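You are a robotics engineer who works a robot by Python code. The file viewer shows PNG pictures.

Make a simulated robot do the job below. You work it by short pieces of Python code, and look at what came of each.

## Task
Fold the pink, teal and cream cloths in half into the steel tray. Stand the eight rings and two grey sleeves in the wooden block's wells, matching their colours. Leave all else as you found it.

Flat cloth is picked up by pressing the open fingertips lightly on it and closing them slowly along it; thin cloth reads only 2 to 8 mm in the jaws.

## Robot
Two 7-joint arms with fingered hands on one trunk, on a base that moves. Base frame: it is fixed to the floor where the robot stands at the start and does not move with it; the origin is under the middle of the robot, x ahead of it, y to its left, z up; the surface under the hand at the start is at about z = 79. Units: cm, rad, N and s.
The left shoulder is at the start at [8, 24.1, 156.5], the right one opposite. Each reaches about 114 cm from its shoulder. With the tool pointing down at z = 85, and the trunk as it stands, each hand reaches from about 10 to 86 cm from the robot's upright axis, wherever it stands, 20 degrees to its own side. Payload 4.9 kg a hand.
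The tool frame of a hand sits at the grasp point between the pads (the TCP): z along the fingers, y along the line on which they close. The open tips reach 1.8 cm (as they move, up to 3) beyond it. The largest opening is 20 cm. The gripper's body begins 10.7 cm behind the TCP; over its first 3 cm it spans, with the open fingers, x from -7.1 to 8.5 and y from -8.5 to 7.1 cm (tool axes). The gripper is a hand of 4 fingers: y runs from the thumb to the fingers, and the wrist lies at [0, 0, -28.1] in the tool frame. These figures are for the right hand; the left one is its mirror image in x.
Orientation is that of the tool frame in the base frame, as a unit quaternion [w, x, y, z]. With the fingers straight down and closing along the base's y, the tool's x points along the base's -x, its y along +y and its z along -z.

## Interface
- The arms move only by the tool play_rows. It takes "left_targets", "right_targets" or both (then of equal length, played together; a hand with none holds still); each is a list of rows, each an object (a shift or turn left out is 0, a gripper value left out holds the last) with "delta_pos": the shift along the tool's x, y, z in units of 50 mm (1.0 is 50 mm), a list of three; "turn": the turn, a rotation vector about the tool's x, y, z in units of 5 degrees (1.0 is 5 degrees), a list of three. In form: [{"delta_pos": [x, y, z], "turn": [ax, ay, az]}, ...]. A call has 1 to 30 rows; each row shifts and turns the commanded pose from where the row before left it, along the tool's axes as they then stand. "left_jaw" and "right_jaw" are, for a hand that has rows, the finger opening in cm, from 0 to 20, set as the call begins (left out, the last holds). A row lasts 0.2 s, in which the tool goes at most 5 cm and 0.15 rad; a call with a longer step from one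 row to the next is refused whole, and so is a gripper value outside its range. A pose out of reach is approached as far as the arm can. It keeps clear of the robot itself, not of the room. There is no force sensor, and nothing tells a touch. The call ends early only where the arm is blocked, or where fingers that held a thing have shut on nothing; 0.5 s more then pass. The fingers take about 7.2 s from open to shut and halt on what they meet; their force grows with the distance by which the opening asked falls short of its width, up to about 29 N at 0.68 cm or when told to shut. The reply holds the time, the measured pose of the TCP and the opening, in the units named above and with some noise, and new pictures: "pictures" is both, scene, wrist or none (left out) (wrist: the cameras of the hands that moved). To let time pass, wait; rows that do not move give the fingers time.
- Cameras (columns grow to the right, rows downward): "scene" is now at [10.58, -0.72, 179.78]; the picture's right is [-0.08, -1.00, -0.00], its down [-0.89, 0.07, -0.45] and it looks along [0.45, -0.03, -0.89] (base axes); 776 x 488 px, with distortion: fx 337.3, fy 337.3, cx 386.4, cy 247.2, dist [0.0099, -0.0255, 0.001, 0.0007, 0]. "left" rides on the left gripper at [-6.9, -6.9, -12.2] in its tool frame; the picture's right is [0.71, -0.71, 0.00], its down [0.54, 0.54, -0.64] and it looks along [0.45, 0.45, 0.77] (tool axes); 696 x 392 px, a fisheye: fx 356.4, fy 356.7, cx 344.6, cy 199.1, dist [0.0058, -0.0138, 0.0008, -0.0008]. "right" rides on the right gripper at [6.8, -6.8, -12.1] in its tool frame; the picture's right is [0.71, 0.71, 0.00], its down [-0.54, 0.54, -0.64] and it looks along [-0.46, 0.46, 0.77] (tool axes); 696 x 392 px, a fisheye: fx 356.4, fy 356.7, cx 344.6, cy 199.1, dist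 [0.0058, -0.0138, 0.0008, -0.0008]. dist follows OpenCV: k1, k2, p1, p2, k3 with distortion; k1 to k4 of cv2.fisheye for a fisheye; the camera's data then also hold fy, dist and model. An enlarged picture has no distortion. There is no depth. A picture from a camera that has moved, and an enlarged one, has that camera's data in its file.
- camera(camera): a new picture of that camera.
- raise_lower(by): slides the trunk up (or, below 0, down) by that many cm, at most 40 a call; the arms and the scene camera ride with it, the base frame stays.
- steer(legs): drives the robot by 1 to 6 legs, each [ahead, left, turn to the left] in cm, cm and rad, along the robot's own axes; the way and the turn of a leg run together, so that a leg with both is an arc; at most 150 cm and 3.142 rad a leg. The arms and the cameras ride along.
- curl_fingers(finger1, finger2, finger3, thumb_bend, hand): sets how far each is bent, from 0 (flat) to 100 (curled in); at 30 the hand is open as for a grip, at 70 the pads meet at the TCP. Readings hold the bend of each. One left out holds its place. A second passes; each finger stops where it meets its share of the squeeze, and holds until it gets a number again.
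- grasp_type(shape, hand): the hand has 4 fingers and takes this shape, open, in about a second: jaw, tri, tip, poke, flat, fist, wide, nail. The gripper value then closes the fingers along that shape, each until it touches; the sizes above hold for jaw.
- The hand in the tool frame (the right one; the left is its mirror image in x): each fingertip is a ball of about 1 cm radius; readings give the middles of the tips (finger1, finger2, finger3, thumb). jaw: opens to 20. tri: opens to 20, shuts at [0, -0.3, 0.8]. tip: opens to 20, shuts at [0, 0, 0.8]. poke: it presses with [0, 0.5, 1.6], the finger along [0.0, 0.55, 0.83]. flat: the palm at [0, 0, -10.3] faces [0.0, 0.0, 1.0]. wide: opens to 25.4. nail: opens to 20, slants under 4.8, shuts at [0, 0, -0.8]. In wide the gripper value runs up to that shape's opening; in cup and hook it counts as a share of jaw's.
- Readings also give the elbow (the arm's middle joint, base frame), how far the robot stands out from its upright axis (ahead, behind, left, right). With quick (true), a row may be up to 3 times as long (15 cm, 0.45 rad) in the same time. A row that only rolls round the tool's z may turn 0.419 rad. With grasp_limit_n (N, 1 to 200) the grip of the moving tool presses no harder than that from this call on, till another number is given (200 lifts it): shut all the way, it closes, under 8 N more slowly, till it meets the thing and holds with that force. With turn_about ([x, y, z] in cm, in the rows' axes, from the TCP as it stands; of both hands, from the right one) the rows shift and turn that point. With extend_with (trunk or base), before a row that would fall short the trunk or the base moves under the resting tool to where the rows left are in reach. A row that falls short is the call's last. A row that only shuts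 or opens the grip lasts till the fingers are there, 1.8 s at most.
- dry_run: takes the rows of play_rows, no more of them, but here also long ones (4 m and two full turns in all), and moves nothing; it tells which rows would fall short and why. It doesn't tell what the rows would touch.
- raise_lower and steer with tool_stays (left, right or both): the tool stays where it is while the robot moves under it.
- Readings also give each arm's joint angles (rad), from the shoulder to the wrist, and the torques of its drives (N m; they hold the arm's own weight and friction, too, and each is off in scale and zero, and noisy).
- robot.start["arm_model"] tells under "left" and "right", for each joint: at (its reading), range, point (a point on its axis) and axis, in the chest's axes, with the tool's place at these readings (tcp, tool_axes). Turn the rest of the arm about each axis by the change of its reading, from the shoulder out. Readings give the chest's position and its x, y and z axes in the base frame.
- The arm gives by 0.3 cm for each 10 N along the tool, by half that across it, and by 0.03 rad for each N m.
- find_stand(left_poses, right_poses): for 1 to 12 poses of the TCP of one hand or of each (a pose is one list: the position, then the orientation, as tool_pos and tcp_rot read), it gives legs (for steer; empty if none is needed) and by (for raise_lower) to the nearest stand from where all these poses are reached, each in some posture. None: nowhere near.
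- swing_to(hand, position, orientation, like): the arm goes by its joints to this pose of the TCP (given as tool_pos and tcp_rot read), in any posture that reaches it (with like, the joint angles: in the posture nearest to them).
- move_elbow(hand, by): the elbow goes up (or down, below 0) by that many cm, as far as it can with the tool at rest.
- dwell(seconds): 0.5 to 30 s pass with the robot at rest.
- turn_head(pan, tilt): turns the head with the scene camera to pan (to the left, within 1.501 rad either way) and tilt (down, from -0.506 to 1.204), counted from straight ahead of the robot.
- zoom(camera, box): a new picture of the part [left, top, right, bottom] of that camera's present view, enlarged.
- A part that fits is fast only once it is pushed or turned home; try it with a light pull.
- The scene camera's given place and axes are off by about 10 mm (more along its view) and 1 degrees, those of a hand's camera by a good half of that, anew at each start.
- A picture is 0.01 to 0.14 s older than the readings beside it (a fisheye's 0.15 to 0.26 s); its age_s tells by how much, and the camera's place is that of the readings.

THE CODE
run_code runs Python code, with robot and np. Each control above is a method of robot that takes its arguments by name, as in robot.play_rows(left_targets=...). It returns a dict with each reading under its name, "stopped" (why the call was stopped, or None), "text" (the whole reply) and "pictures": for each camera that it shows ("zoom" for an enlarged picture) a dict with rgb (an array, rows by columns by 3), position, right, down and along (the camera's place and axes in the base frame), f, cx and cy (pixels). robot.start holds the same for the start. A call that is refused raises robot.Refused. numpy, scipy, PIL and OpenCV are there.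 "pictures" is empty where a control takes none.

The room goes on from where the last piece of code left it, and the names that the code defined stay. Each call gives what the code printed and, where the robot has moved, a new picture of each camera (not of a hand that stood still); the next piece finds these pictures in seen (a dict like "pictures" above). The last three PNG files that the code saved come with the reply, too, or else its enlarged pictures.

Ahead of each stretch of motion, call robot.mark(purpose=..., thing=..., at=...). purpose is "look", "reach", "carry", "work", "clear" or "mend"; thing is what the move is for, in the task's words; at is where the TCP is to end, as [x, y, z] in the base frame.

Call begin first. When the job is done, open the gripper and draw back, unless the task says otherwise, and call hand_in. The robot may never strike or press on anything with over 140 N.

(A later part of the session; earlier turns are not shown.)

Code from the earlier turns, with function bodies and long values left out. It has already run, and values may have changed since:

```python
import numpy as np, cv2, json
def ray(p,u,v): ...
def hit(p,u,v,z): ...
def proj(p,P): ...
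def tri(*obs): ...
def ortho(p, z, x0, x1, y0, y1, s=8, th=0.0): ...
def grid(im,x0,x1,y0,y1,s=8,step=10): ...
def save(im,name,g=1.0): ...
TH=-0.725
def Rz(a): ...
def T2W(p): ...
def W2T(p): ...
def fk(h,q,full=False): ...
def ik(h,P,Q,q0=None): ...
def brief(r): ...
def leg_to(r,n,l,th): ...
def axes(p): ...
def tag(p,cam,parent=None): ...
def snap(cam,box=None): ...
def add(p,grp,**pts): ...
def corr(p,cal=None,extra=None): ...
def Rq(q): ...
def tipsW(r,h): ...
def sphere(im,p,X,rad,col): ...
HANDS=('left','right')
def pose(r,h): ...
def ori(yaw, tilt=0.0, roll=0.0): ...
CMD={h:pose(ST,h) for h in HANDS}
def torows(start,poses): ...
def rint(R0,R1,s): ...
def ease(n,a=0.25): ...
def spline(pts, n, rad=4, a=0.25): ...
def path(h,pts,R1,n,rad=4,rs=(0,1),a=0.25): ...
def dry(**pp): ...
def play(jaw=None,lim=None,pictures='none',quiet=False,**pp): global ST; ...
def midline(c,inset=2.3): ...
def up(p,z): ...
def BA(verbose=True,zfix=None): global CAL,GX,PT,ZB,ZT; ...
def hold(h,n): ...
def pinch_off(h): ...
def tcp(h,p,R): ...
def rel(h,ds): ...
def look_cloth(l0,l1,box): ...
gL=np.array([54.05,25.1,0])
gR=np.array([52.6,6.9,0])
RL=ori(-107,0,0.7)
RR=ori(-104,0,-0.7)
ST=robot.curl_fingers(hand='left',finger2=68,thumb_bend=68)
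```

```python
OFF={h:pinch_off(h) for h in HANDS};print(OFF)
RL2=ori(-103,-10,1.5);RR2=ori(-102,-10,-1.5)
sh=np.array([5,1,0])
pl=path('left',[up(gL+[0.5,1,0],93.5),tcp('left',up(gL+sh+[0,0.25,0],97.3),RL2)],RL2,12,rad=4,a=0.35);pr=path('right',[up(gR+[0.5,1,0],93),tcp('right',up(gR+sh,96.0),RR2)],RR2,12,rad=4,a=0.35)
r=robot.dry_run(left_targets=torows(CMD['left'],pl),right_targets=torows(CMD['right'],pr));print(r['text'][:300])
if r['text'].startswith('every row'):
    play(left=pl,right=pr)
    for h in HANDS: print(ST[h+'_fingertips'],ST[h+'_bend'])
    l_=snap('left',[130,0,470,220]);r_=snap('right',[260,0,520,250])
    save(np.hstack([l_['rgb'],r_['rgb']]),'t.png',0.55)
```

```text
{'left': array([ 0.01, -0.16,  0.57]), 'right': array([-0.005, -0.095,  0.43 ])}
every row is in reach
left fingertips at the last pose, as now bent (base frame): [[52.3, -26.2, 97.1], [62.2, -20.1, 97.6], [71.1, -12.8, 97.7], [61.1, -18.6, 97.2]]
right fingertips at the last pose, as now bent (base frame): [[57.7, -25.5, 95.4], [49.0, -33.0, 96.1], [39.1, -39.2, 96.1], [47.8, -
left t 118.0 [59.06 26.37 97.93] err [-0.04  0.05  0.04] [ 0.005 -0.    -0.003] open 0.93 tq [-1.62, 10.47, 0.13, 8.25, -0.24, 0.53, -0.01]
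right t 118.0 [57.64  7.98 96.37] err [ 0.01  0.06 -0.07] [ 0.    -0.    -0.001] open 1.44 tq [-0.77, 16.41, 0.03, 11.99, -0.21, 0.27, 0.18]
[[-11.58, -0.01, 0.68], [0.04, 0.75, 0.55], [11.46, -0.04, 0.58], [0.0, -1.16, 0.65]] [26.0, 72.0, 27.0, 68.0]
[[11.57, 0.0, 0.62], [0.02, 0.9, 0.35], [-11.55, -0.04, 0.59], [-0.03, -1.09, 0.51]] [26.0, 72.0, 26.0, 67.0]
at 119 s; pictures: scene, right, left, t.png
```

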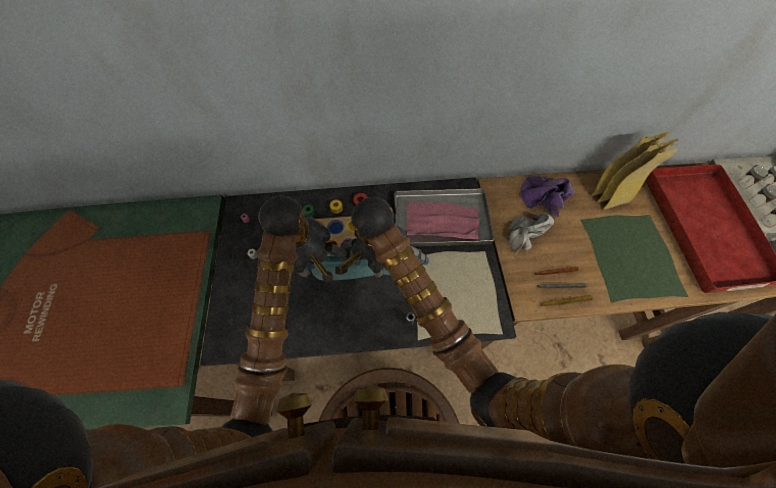

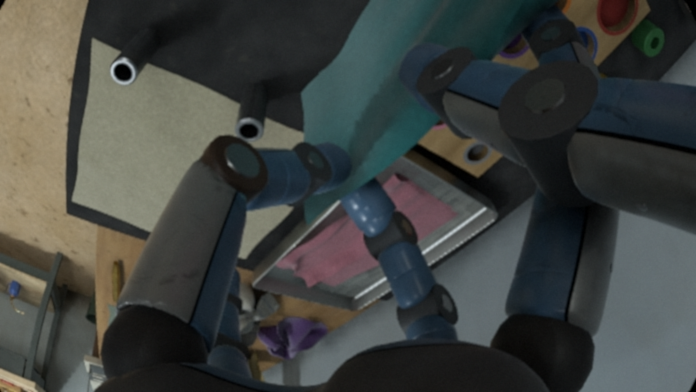

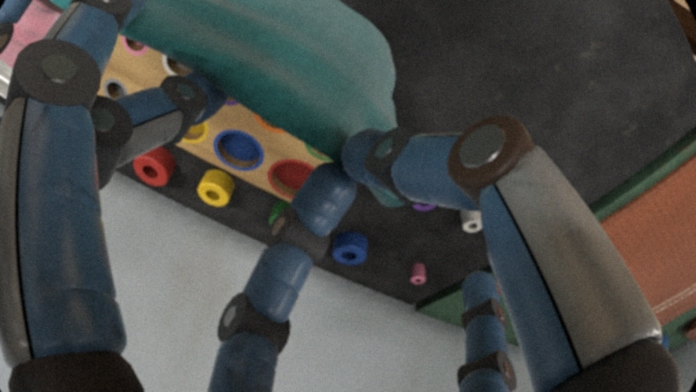

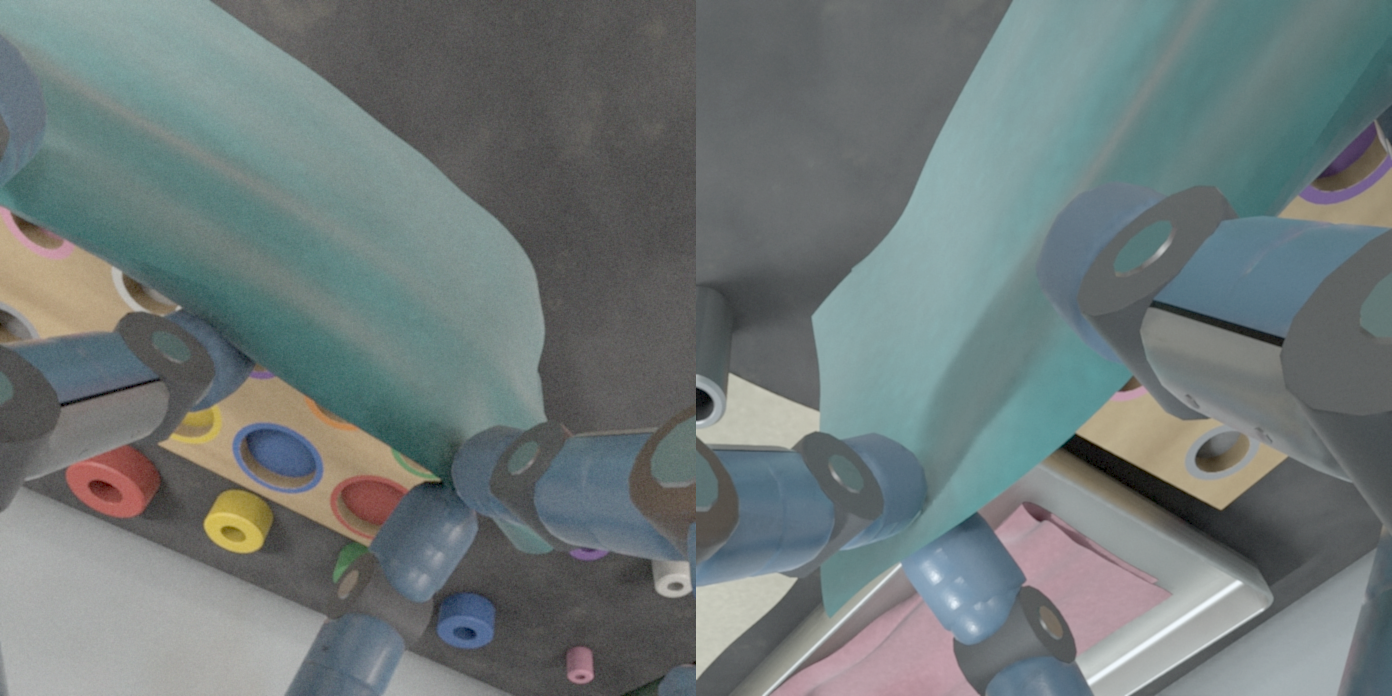

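```python
RL3=ori(-101,-22,2);RR3=ori(-101,-22,-2)
eL=tcp('left',[88.0,-5.3,96.0],RL3);eR=tcp('right',[86.6,-23.75,94.8],RR3)
mid=np.array([-9,14,2.5])
pl=path('left',[eL+mid,eL],RL3,17,rad=14,a=0.42);pr=path('right',[eR+mid,eR],RR3,17,rad=14,a=0.42)
print([np.linalg.norm(a_+Ra@OFF['left']-b_-Rb@OFF['right']).round(2) for (a_,Ra),(b_,Rb) in zip(pl[::3],pr[::3])],[b_.round(0).tolist() for b_,_ in pr[:9]])
r=robot.dry_run(left_targets=torows(CMD['left'],pl),right_targets=torows(CMD['right'],pr));print(r['text'][:100])
if r['text'].startswith('every row'):
    robot.mark(purpose='carry',thing='teal cloth',at=T2W([74,-5.3,83.3]).tolist())
    play(left=pl,right=pr)
    zz=snap('scene',[370,135,520,260]);save(zz['rgb'],'z.png',0.65)
    l_=snap('left',[130,0,470,260]);r_=snap('right',[220,0,520,260])
    save(np.hstack([l_['rgb'],r_['rgb']]),'t.png',0.6)
```

```text
[np.float64(18.55), np.float64(18.55), np.float64(18.53), np.float64(18.53), np.float64(18.53), np.float64(18.54)] [[58.0, 7.0, 96.0], [59.0, 7.0, 97.0], [61.0, 5.0, 97.0], [62.0, 4.0, 97.0], [64.0, 2.0, 97.0], [67.0, -0.0, 97.0], [70.0, -3.0, 97.0], [72.0, -5.0, 97.0], [75.0, -8.0, 97.0]]
every row is in reach
left fingertips at the last pose, as now bent (base frame): [[53.2, -69.5, 95.
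left t 127.0 [87.83 -5.43 96.63] err [-0.1  -0.11  0.04] [ 0.007 -0.005 -0.01 ] open 0.93 tq [-0.73, 33.48, 0.79, 10.63, -0.79, 1.56, 0.37]
right t 127.0 [ 86.65 -23.89  95.24] err [ 0.12 -0.17  0.01] [ 0.006  0.004 -0.008] open 1.44 tq [-0.74, 31.45, 0.19, 11.67, -0.05, 0.23, -0.19]
at 129 s; pictures: scene, right, left, z.png, t.png
```

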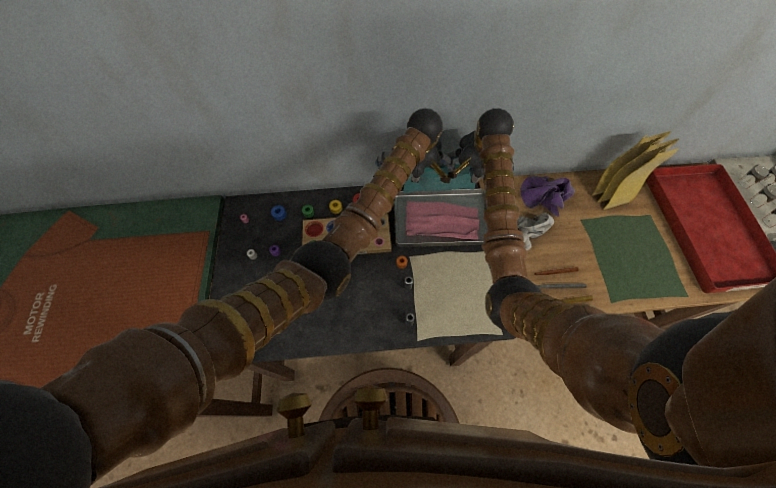

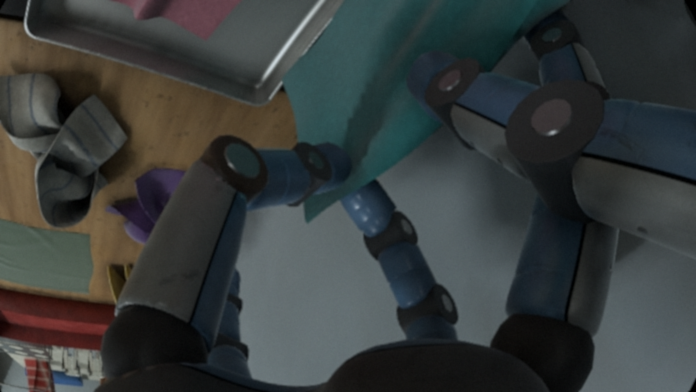

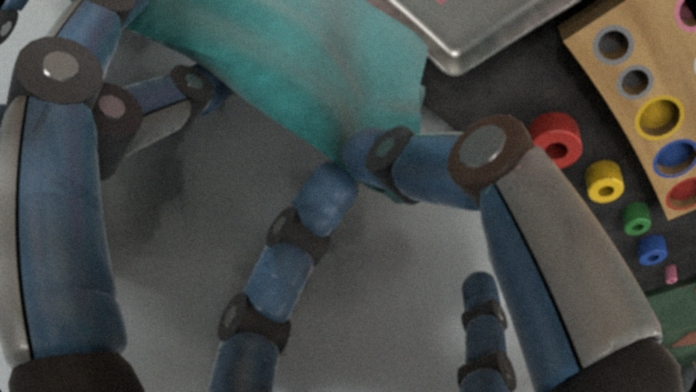

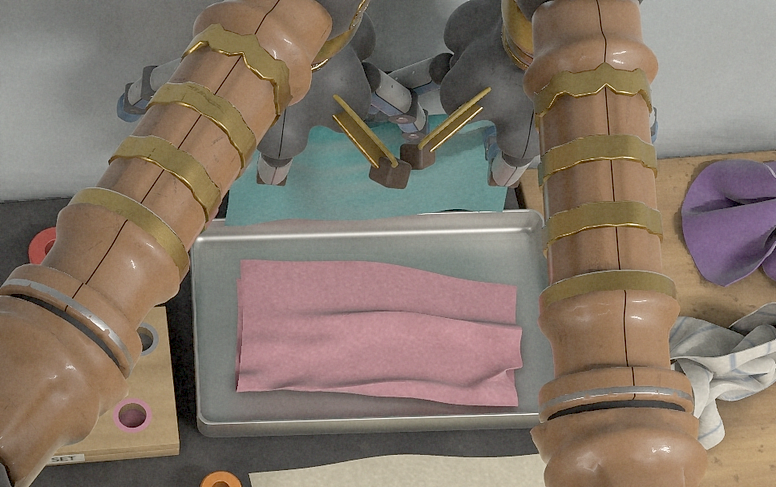

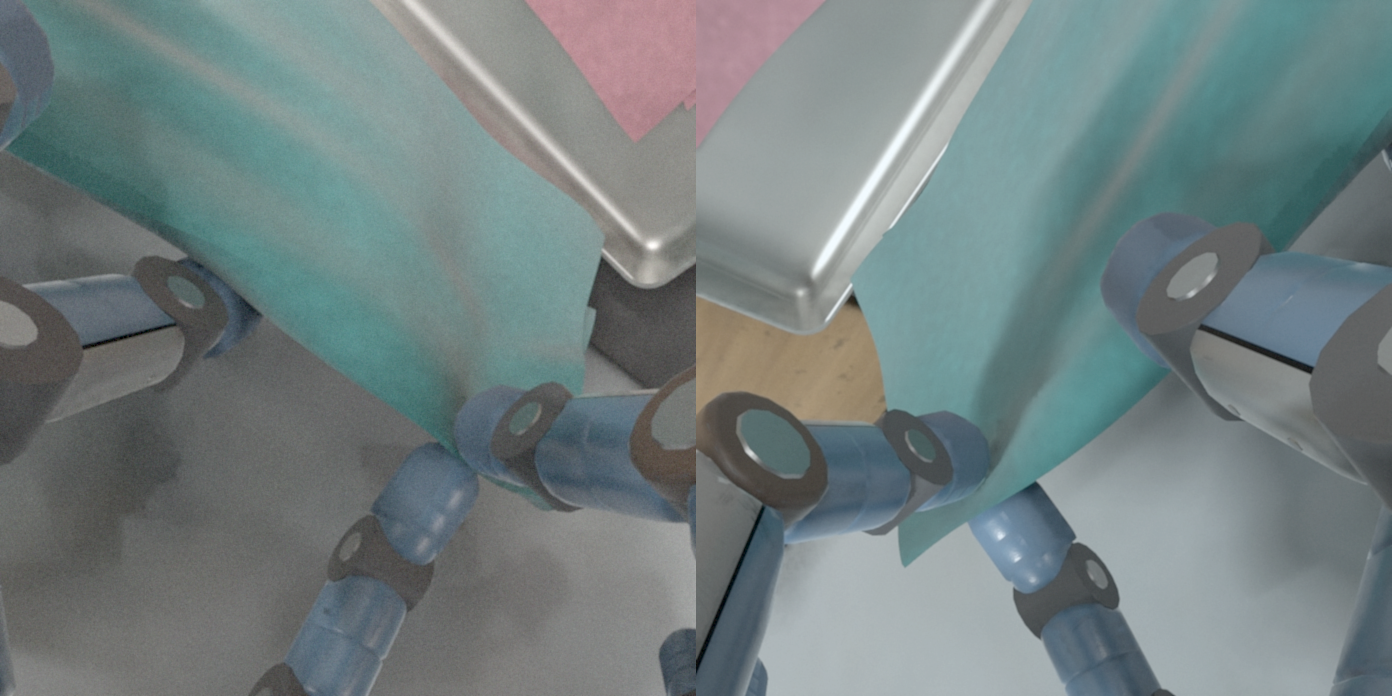

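```python
for nm,o in dict(nearL=[(zz,226,222),(l_,603,240)],nearR=[(zz,503,210),(r_,856-696,275)]).items():
    X,e=tri(*[(corr(p),u,v) for p,u,v in o]);print(nm,W2T(X).round(2),e)
RL3=ori(-108,-22,1);RR3=ori(-108,-22,-1)
wl=[[87.3,-5.2,93.0],[83,-5.0,87.9],[77.6,-4.7,84.1],[74.6,-4.5,83.0]]
wr=[[85.9,-23.7,92.0],[82,-23.5,87.5],[77,-23.2,84.0],[74.0,-23.05,83.0]]
pl=path('left',[tcp('left',p,RL3) for p in wl],RL3,16,rad=3,a=0.3,rs=(0,0.15));pr=path('right',[tcp('right',p,RR3) for p in wr],RR3,16,rad=3,a=0.3,rs=(0,0.15))
for h,pp in(('left',pl),('right',pr)): print(h,(pp[-1][0]+np.array(ST[h+'_fingertips'])@pp[-1][1].T).round(1).tolist())
r=robot.dry_run(left_targets=torows(CMD['left'],pl),right_targets=torows(CMD['right'],pr));print(r['text'][:100])
if r['text'].startswith('every row'):
    play(left=pl,right=pr)
    z2_=snap('scene',[390,185,495,252]);save(z2_['rgb'],'z.png',0.6)
    l_=snap('left',[90,0,400,280]);r_=snap('right',[300,0,620,260])
    save(np.hstack([l_['rgb'],r_['rgb']]),'t.png',0.5)
```

```text
nearL [88.33 -2.3  82.46] [0.06, 0.06]
nearR [ 87.6  -27.69  81.31] [0.0, 0.0]
left [[71.1, -15.4, 82.8], [75.4, -4.7, 83.4], [78.2, 6.4, 83.2], [73.7, -4.2, 82.6]]
right [[77.9, -12.1, 82.8], [74.9, -23.3, 83.4], [70.5, -34.0, 83.1], [73.1, -22.8, 82.6]]
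every row is in reach
left fingertips at the last pose, as now bent (base frame): [[42.9, -58.6, 82.
left t 136.9 [74.46 -4.48 83.74] err [-0.07  0.02  0.15] [-0.001 -0.003  0.001] open 0.78 tq [-1.62, 22.85, 1.22, 9.23, -0.42, 0.72, 0.01]
right t 136.9 [ 73.99 -22.95  83.42] err [ 0.05  0.07 -0.01] [-0.002 -0.    -0.003] open 1.44 tq [-0.43, 22.37, 0.29, 12.96, -0.15, 0.8, 0.16]
at 137 s; pictures: scene, right, left, z.png, t.png
```

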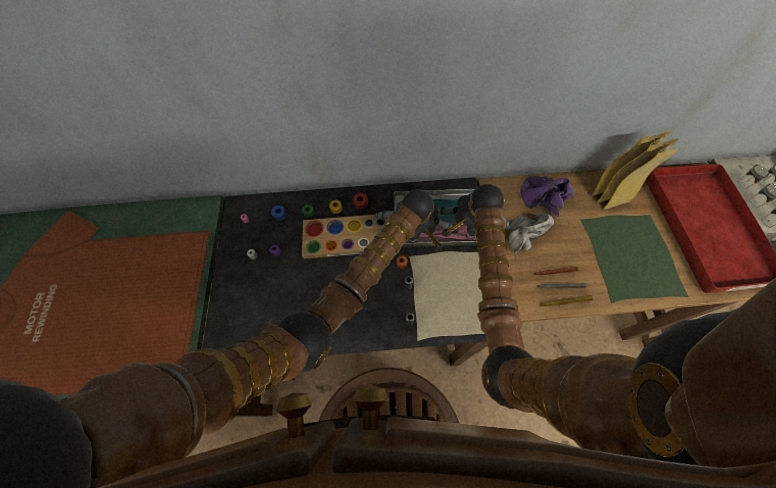

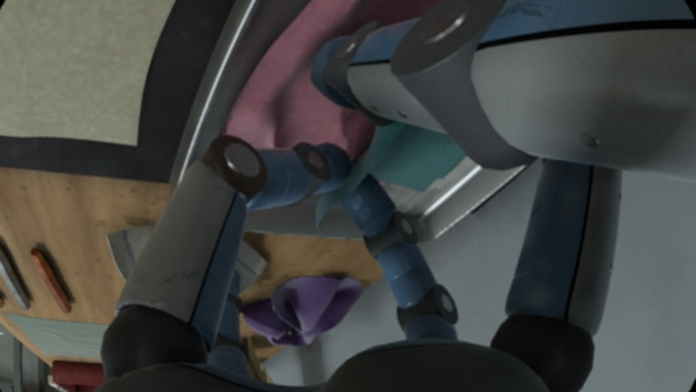

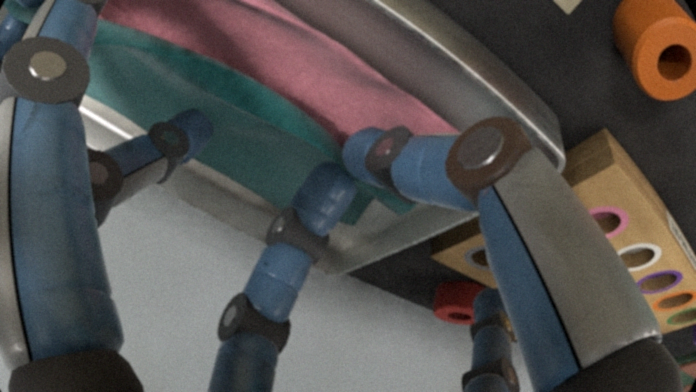

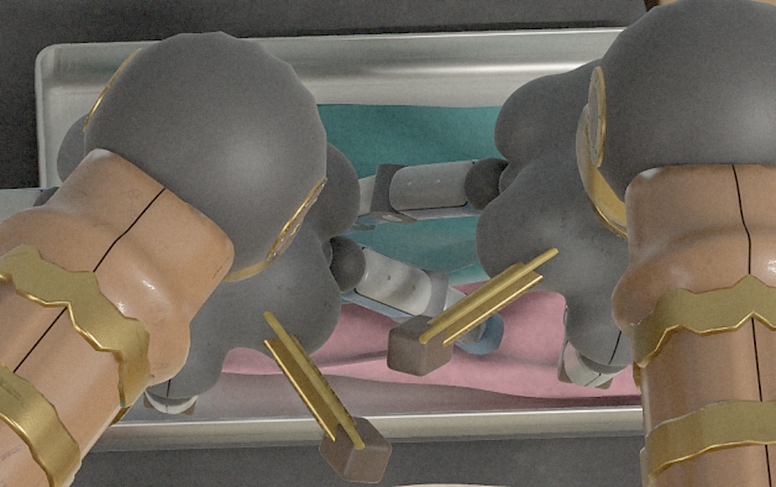

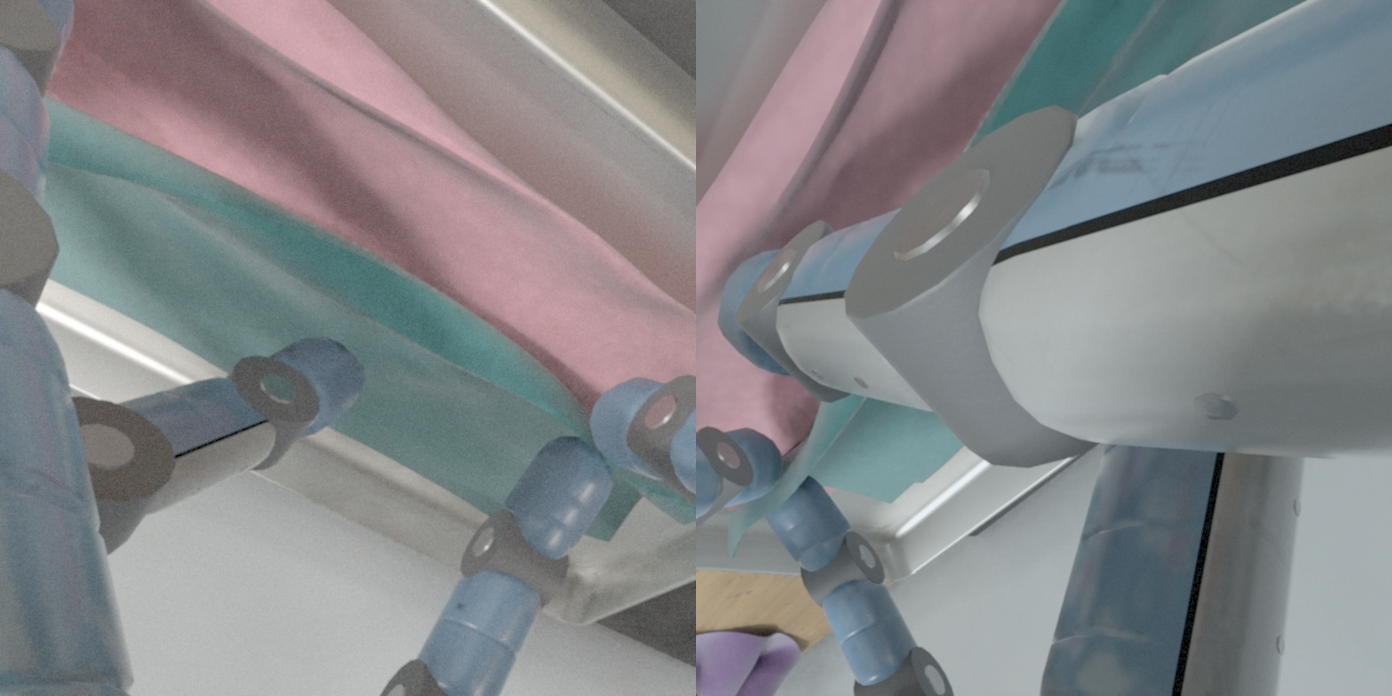

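```python
robot.mark(purpose='clear',thing='teal cloth',at=T2W([60,-4.3,91]).tolist())
ds=[(0,0,0),(-.1,0,0),(-.35,0,0),(-.6,0,.1),(-.85,0,.3),(-1.1,0,.7),(-1.4,0,1.4),(-1.9,0,2.4),(-2.7,0,3.7),(-4,0,5),(-6,0,6.1),(-8.5,0,6.8),(-11,0,7.1),(-13.5,0,7.2),(-15.5,0,7.2),(-16.8,0,7.2),(-17.3,0,7.2)]
play(left=rel('left',ds),right=rel('right',ds),jaw=2.6)
z2_=snap('scene',[385,180,500,252]);save(z2_['rgb'],'z.png',0.65)
```

```text
left t 141.3 [57.11 -4.42 90.9 ] err [-0.12  0.08  0.11] [-0.    -0.005  0.004] open 2.55 tq [-0.96, 16.29, 0.87, 9.92, -0.6, 0.6, 0.02]
right t 141.3 [ 56.62 -22.93  90.63] err [-0.02  0.08 -0.  ] [-0.002 -0.    -0.003] open 2.55 tq [-0.61, 8.42, 0.18, 13.12, -0.07, 0.94, 0.14]
at 141 s; pictures: scene, right, left, z.png
```

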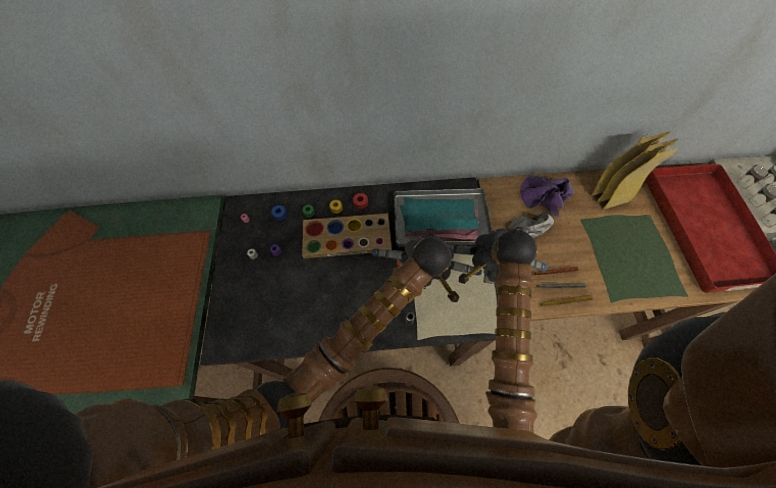

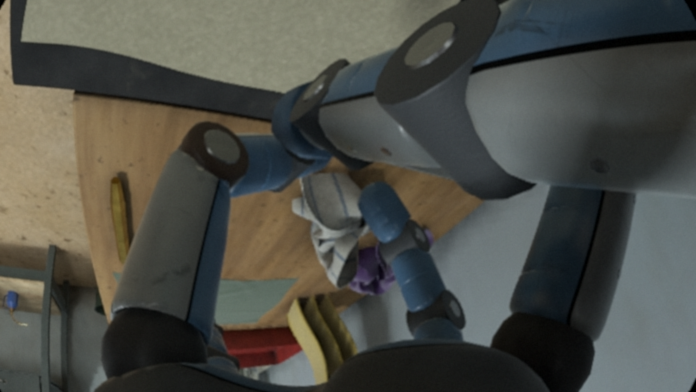

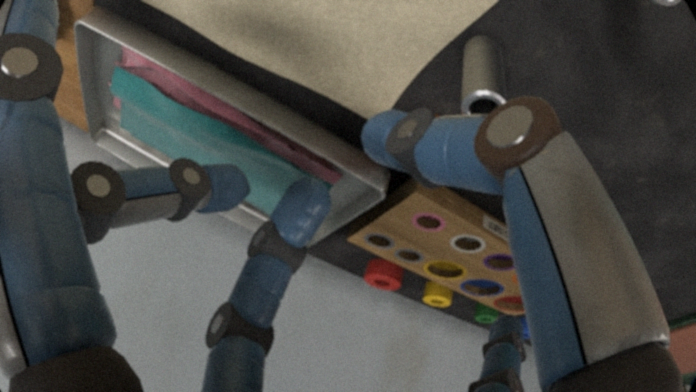

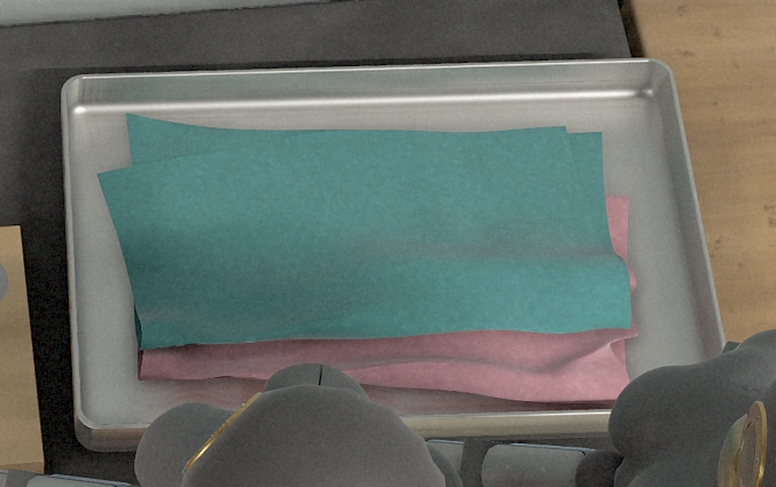

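```python
l_=snap('left',[80,20,380,260]);save(l_['rgb'],'t.png',0.5)
save(grid(ortho(corr(z2_),80,64,95,-34,6,20,TH),64,95,-34,6,20,5),'o.png',0.65)
for nm,uv in dict(topL=(98,173),botL=(127,113),topR=(566,126),botR=(601,132),foldL=(140,349),foldR=(630,328)).items(): print(nm,W2T(hit(corr(z2_),*uv,79.6)).round(1))
print(W2T(corr(l_)['position']))
```

```text
topL [84.6 -0.6 79.6]
botL [88.2 -2.6 79.6]
topR [ 84.8 -25.5  79.6]
botR [ 84.2 -27.2  79.6]
foldL [73.9 -1.4 79.6]
foldR [ 72.4 -26.   79.6]
[45.62098269 -7.52820797 99.07155407]
at 141 s; pictures: t.png, o.png
```

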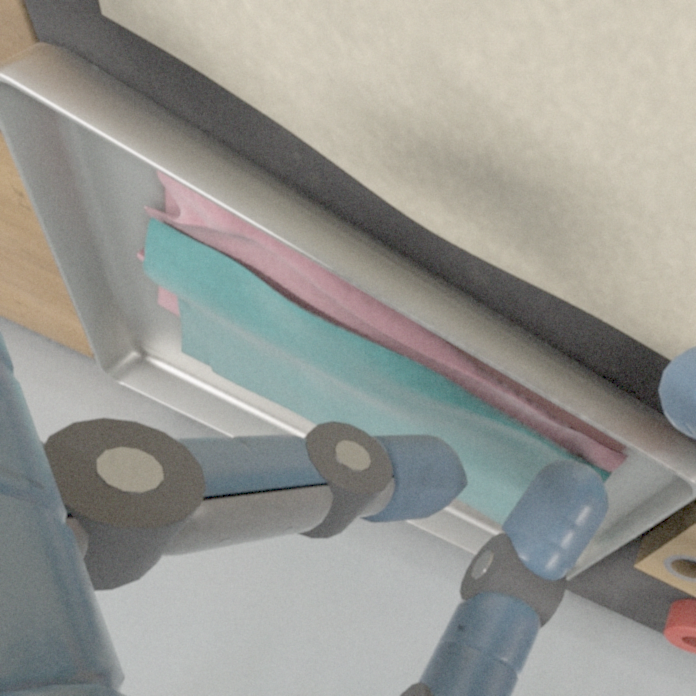

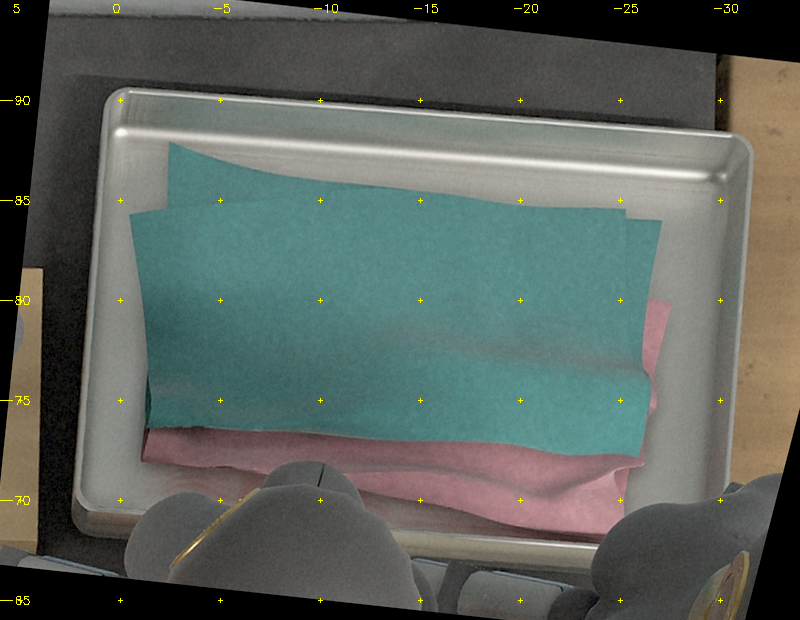

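```python
lc=corr(snap('left'));P,R=np.array(ST['left_tool_pos']),Rq(ST['left_tcp_rot'])
for nm,uv in dict(tDIP=(405,127),tPIP=(510,124),f2DIP=(254,240),f2PIP=(219,324),sDIP=(190,176),sPIP=(98,184)).items():
    o,d=ray(lc,*uv);o=R.T@(o-P);d=R.T@d
    print(nm,(o+d*(-1.2-o[0])/d[0]).round(1))
print(ST['left_fingertips'])
Rs=ori(-108,-28,0);th=np.array(ST['left_fingertips'][3])
def tp(p): return np.array(p,float)-Rs@th
for p in([82.2,-3.3,81.0],[85,-4.8,80.8]):
    print((tp(p)+np.array(ST['left_fingertips'])@Rs.T).round(1).tolist())
pl=path('left',[tp([80,-3.3,87]),tp([82.2,-3.3,81])],Rs,12)+[(tp([85,-4.8,80.7]),Rs)]
dry(left=pl)
```

```text
tDIP [-1.2 -3.8 -1.7]
tPIP [-1.2 -6.4 -4.7]
f2DIP [-1.2  4.4 -1.1]
f2PIP [-1.2  5.8 -4.8]
sDIP [-1.2 34.4 32.7]
sPIP [ -1.2 -39.5 -37.7]
[[-14.7, 0.05, -1.39], [0.02, 2.32, 0.89], [14.6, -0.03, -1.34], [0.0, -2.36, 0.78]]
[[78.7, -17.6, 84.0], [86.2, -4.6, 83.1], [87.7, 10.3, 84.0], [82.2, -3.3, 81.0]]
[[81.5, -19.1, 83.8], [89.0, -6.1, 82.9], [90.5, 8.8, 83.8], [85.0, -4.8, 80.8]]
every row is in reach
left fingertips at the last pose, as now bent (base frame): [[48.3, -68.2, 83.9], [62.5, -63.5, 82.9], [73.5, -53.5, 83.8], [60.4, -59.9, 80.8]]
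at 141 s; pictures: scene
```

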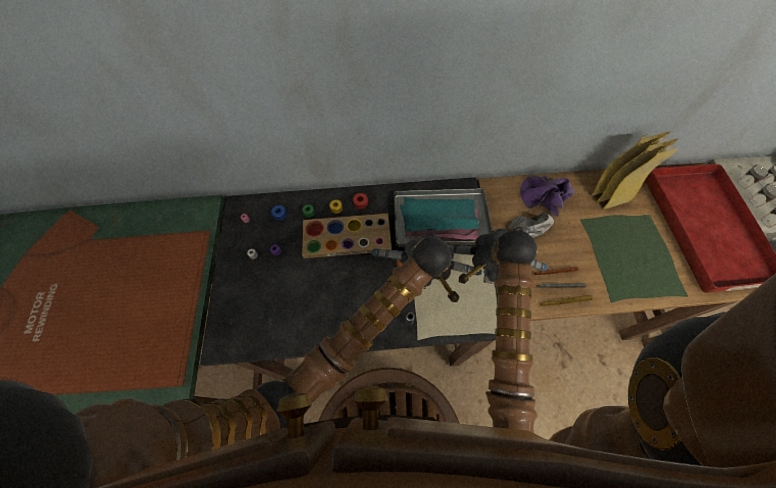

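```python
th=np.array([0,-2.75,0.8])
def tp(p): return np.array(p,float)-Rs@th
c0=np.array([82.3,-3.2,0])
pl=path('left',[[57.5,9.8,90.8],[72,9.8,89.5],tp(up(c0+[-0.7,0.5,0],85)),tp(up(c0,81.0))],Rs,20,rad=5,a=0.25)
def seg(P,R,s): return P+np.array([[s*5.5,0,-10.5],[s*8,0,-8],[s*10.8,0,-5.3],[s*12.7,0,-3.3],[s*14.5,0,-1.3]])@R.T
Sr=seg(*CMD['right'],1)
print([round(float(np.min(np.linalg.norm(seg(p,R_,-1)[:,None]-Sr[None],axis=2))),1) for p,R_ in pl])
r=robot.dry_run(left_targets=torows(CMD['left'],pl));print(r['text'][:100], max(np.linalg.norm(x['delta_pos'])*5 for x in torows(CMD['left'],pl)))
```

```text
[5.0, 5.4, 6.2, 6.5, 7.3, 7.9, 7.4, 6.0, 5.3, 5.9, 7.2, 8.7, 10.2, 11.6, 13.2, 15.1, 16.2, 16.9, 17.1, 17.2]
every row is in reach
left fingertips at the last pose, as now bent (base frame): [[47.5, -65.5, 84. 2.8729709183472796
at 141 s; pictures: scene
```

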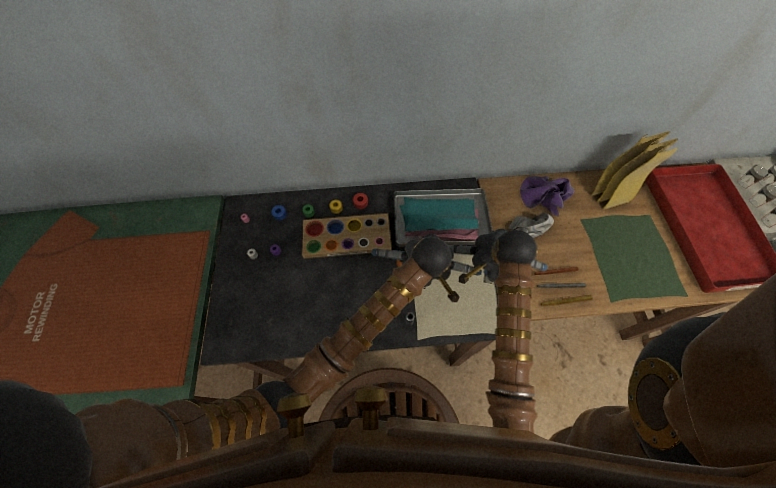

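```python
robot.mark(purpose='work',thing='teal cloth',at=T2W(tp([85,-4.8,80.7])).tolist())
play(left=pl,jaw=3.5)
print([W2T(x).round(2) for x in tipsW(ST,'left')])
l_=snap('left',[230,0,530,300]);save(l_['rgb'],'t.png',0.5)
save(grid(ortho(corr(l_),79.6,72,92,-14,4,30,TH),72,92,-14,4,30,2),'o.png',0.5)
```

```text
left t 145.7 [84.17 -3.86 83.16] err [-0.09 -0.02  0.16] [ 0.    -0.002 -0.001] open 3.55 tq [-1.85, 26.99, 0.38, 9.13, -0.45, 0.99, 0.12]
[array([ 79.02, -17.64,  84.4 ]), array([86.78, -4.68, 83.72]), array([88.07, 10.22, 84.34]), array([82.18, -3.28, 81.14])]
at 146 s; pictures: scene, left, t.png, o.png
```

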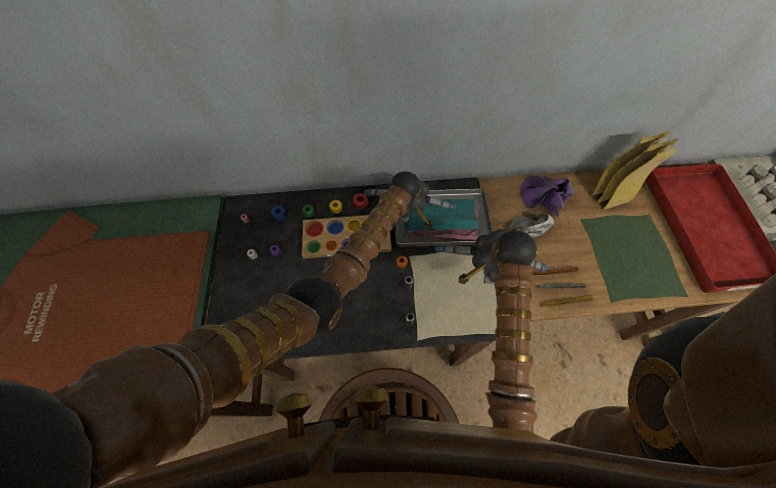

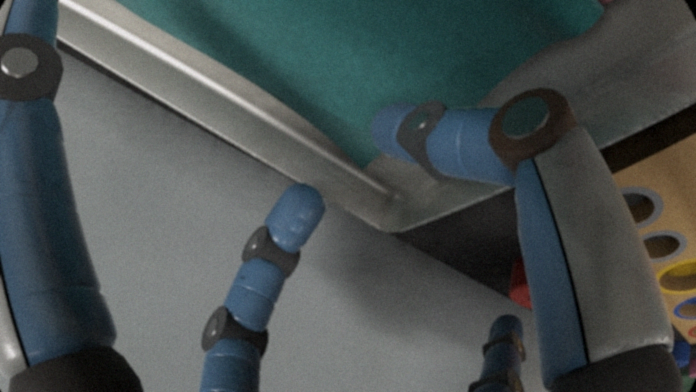

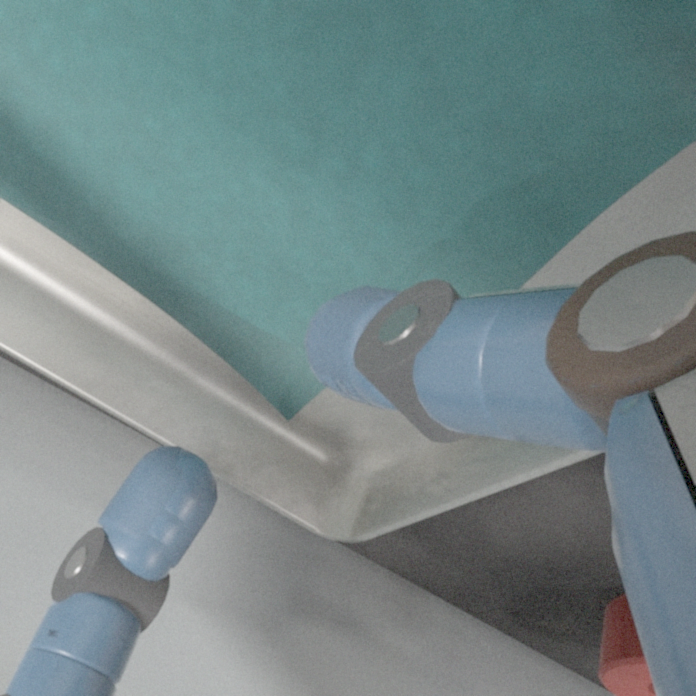

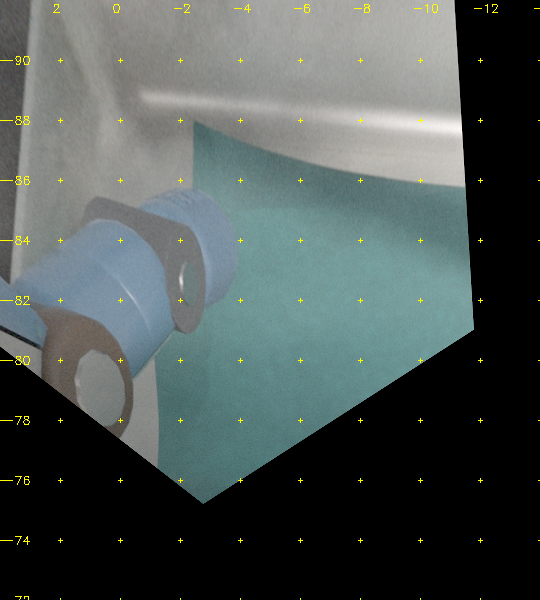

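```python
zc=80.55
play(left=[(tp(up(c0,80.75)),Rs),(tp(up(c0,zc)),Rs)])
print([W2T(x).round(2) for x in tipsW(ST,'left')][3],ST['left_fingertips'][3])
l_=snap('left',[230,0,530,300]);save(l_['rgb'],'t.png',0.5)
```

```text
left t 146.3 [84.15 -3.83 82.66] err [-0.11 -0.    0.11] [ 0.    -0.002 -0.001] open 3.55 tq [-1.27, 26.87, 0.33, 9.27, -0.48, 1.05, 0.16]
[82.22 -3.18 80.7 ] [0.02, -2.71, 0.77]
at 146 s; pictures: scene, left, t.png
```

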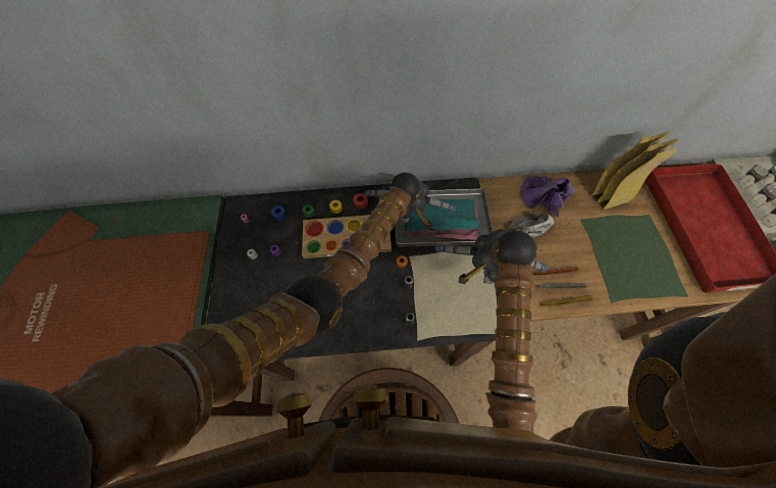

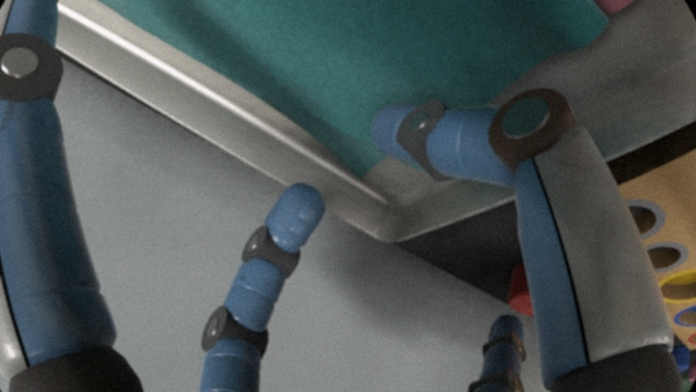

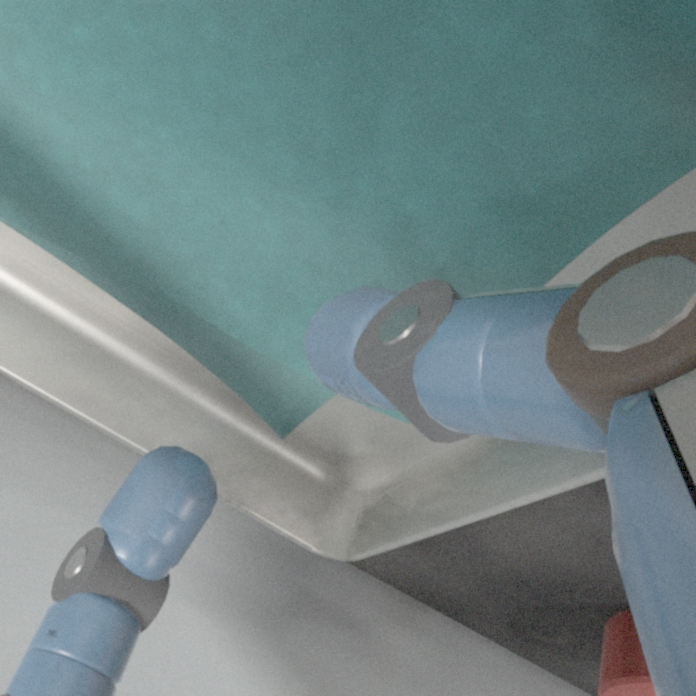

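```python
zc=80.3;dv=np.array([2.7,-1.55,0]);u=dv/np.linalg.norm(dv)
play(left=[(tp(up(c0,zc)),Rs)]*2+[(tp(up(c0+u*x,zc)),Rs) for x in (0.3,0.7,1.0)])
print([W2T(x).round(2) for x in tipsW(ST,'left')][3],ST['left_fingertips'][3])
def tl():
    l_=snap('left',[200,0,640,300]);z_=snap('scene',[385,180,500,252])
    save(np.hstack([grid(ortho(corr(l_),79.5,70,92,-16,4,24,TH),70,92,-16,4,24,2),grid(ortho(corr(z_),79.5,70,92,-32,4,24,TH),70,92,-32,4,24,2)]),'o.png',0.5)
tl()
```

```text
left t 147.7 [85.06 -4.37 82.57] err [-0.06 -0.04  0.27] [-0.     0.001 -0.002] open 3.33 tq [-1.93, 27.29, 0.75, 8.57, -0.28, 0.83, 0.09]
[83.28 -3.7  80.65] [0.09, -2.58, 0.81]
at 148 s; pictures: scene, left, o.png
```

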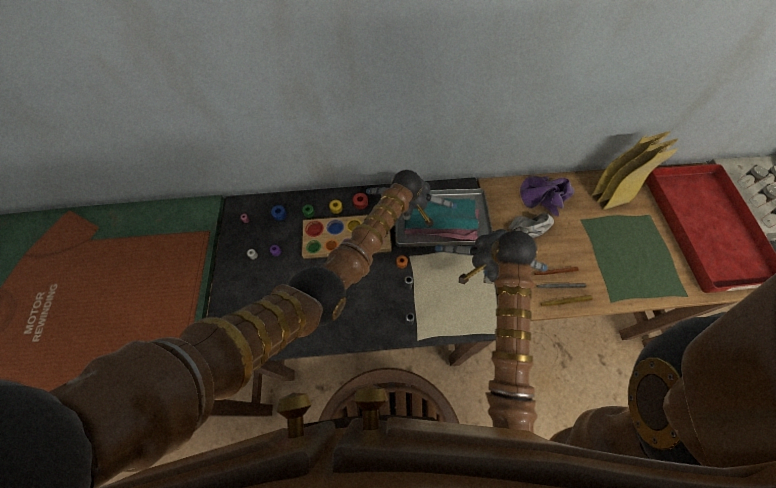

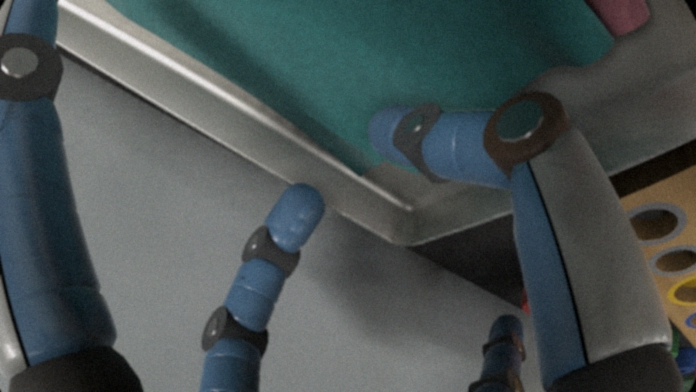

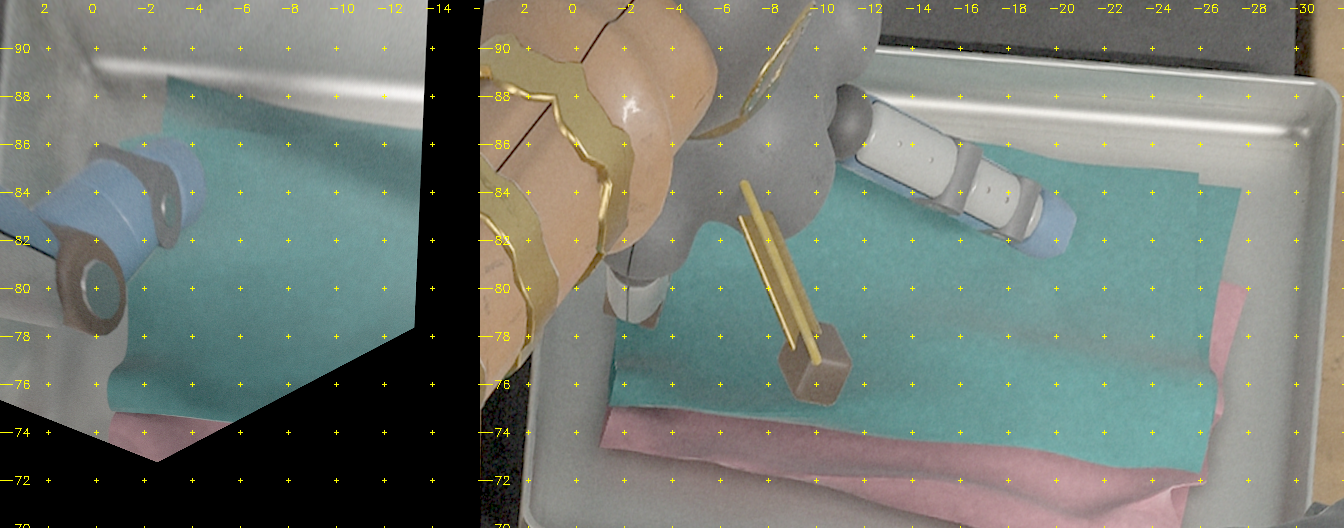

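```python
gL,gR=midline('c',3.1);print(gL,gR)
P0=CMD['left'][0]
robot.mark(purpose='reach',thing='cream cloth',at=T2W(up(gL,80.85)).tolist())
RL=ori(-104,0,0.7);RR=ori(-104,0,-0.7)
pl=path('left',[P0+[0,0,5],[72,10,90],[55,10,90.5],up(gL+[0,1,0],90.2)],RL,22,rad=5,a=0.22,rs=(0.35,0.8))
pr=[CMD['right']]*12+path('right',[up(gR,90.2)],RR,10,a=0.4)
print([round(float(np.min(np.linalg.norm(seg(p,R_,-1)[:,None]-seg(q,Q_,1)[None],axis=2))),1) for (p,R_),(q,Q_) in zip(pl,pr)])
r=robot.dry_run(left_targets=torows(CMD['left'],pl),right_targets=torows(CMD['right'],pr));print(r['text'][:100], max(np.linalg.norm(x['delta_pos'])*5 for x in torows(CMD['left'],pl)))
```

```text
[51.34378703 -4.21632601 79.15579853] [ 50.71848969 -23.03456408  79.15305281]
[18.0, 18.0, 17.7, 16.6, 14.9, 13.1, 11.5, 10.1, 8.7, 7.4, 6.1, 5.3, 5.5, 6.4, 7.4, 7.5, 6.9, 6.0, 5.2, 4.7, 4.7, 4.8]
every row is in reach
left fingertips at the last pose, as now bent (base frame): [[24.2, -44.6, 91. 2.801245756734776
at 148 s; pictures: scene
```

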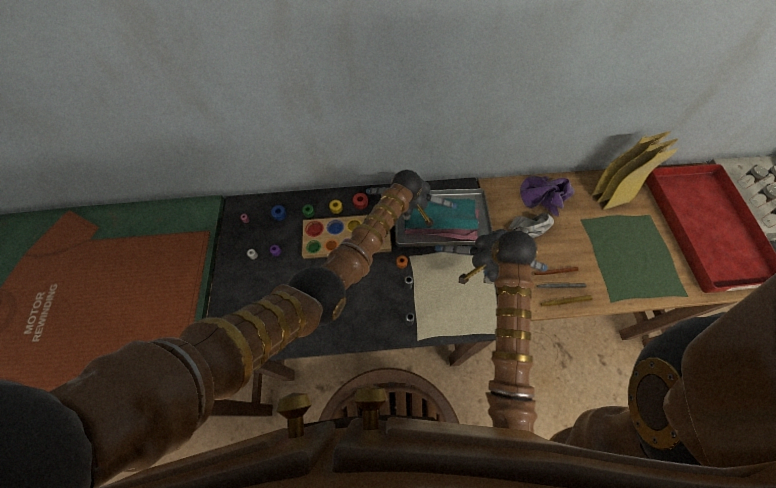

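```python
play(left=pl[:7])
tl()
save(snap('left',[200,0,560,260])['rgb'],'t.png',0.5)
```

```text
left t 149.6 [77.51  3.99 89.1 ] err [-0.05  0.06  0.24] [-0.003 -0.002 -0.   ] open 3.59 tq [-2.29, 20.71, 0.3, 9.57, -0.42, 0.88, 0.13]
at 150 s; pictures: scene, left, o.png, t.png
```

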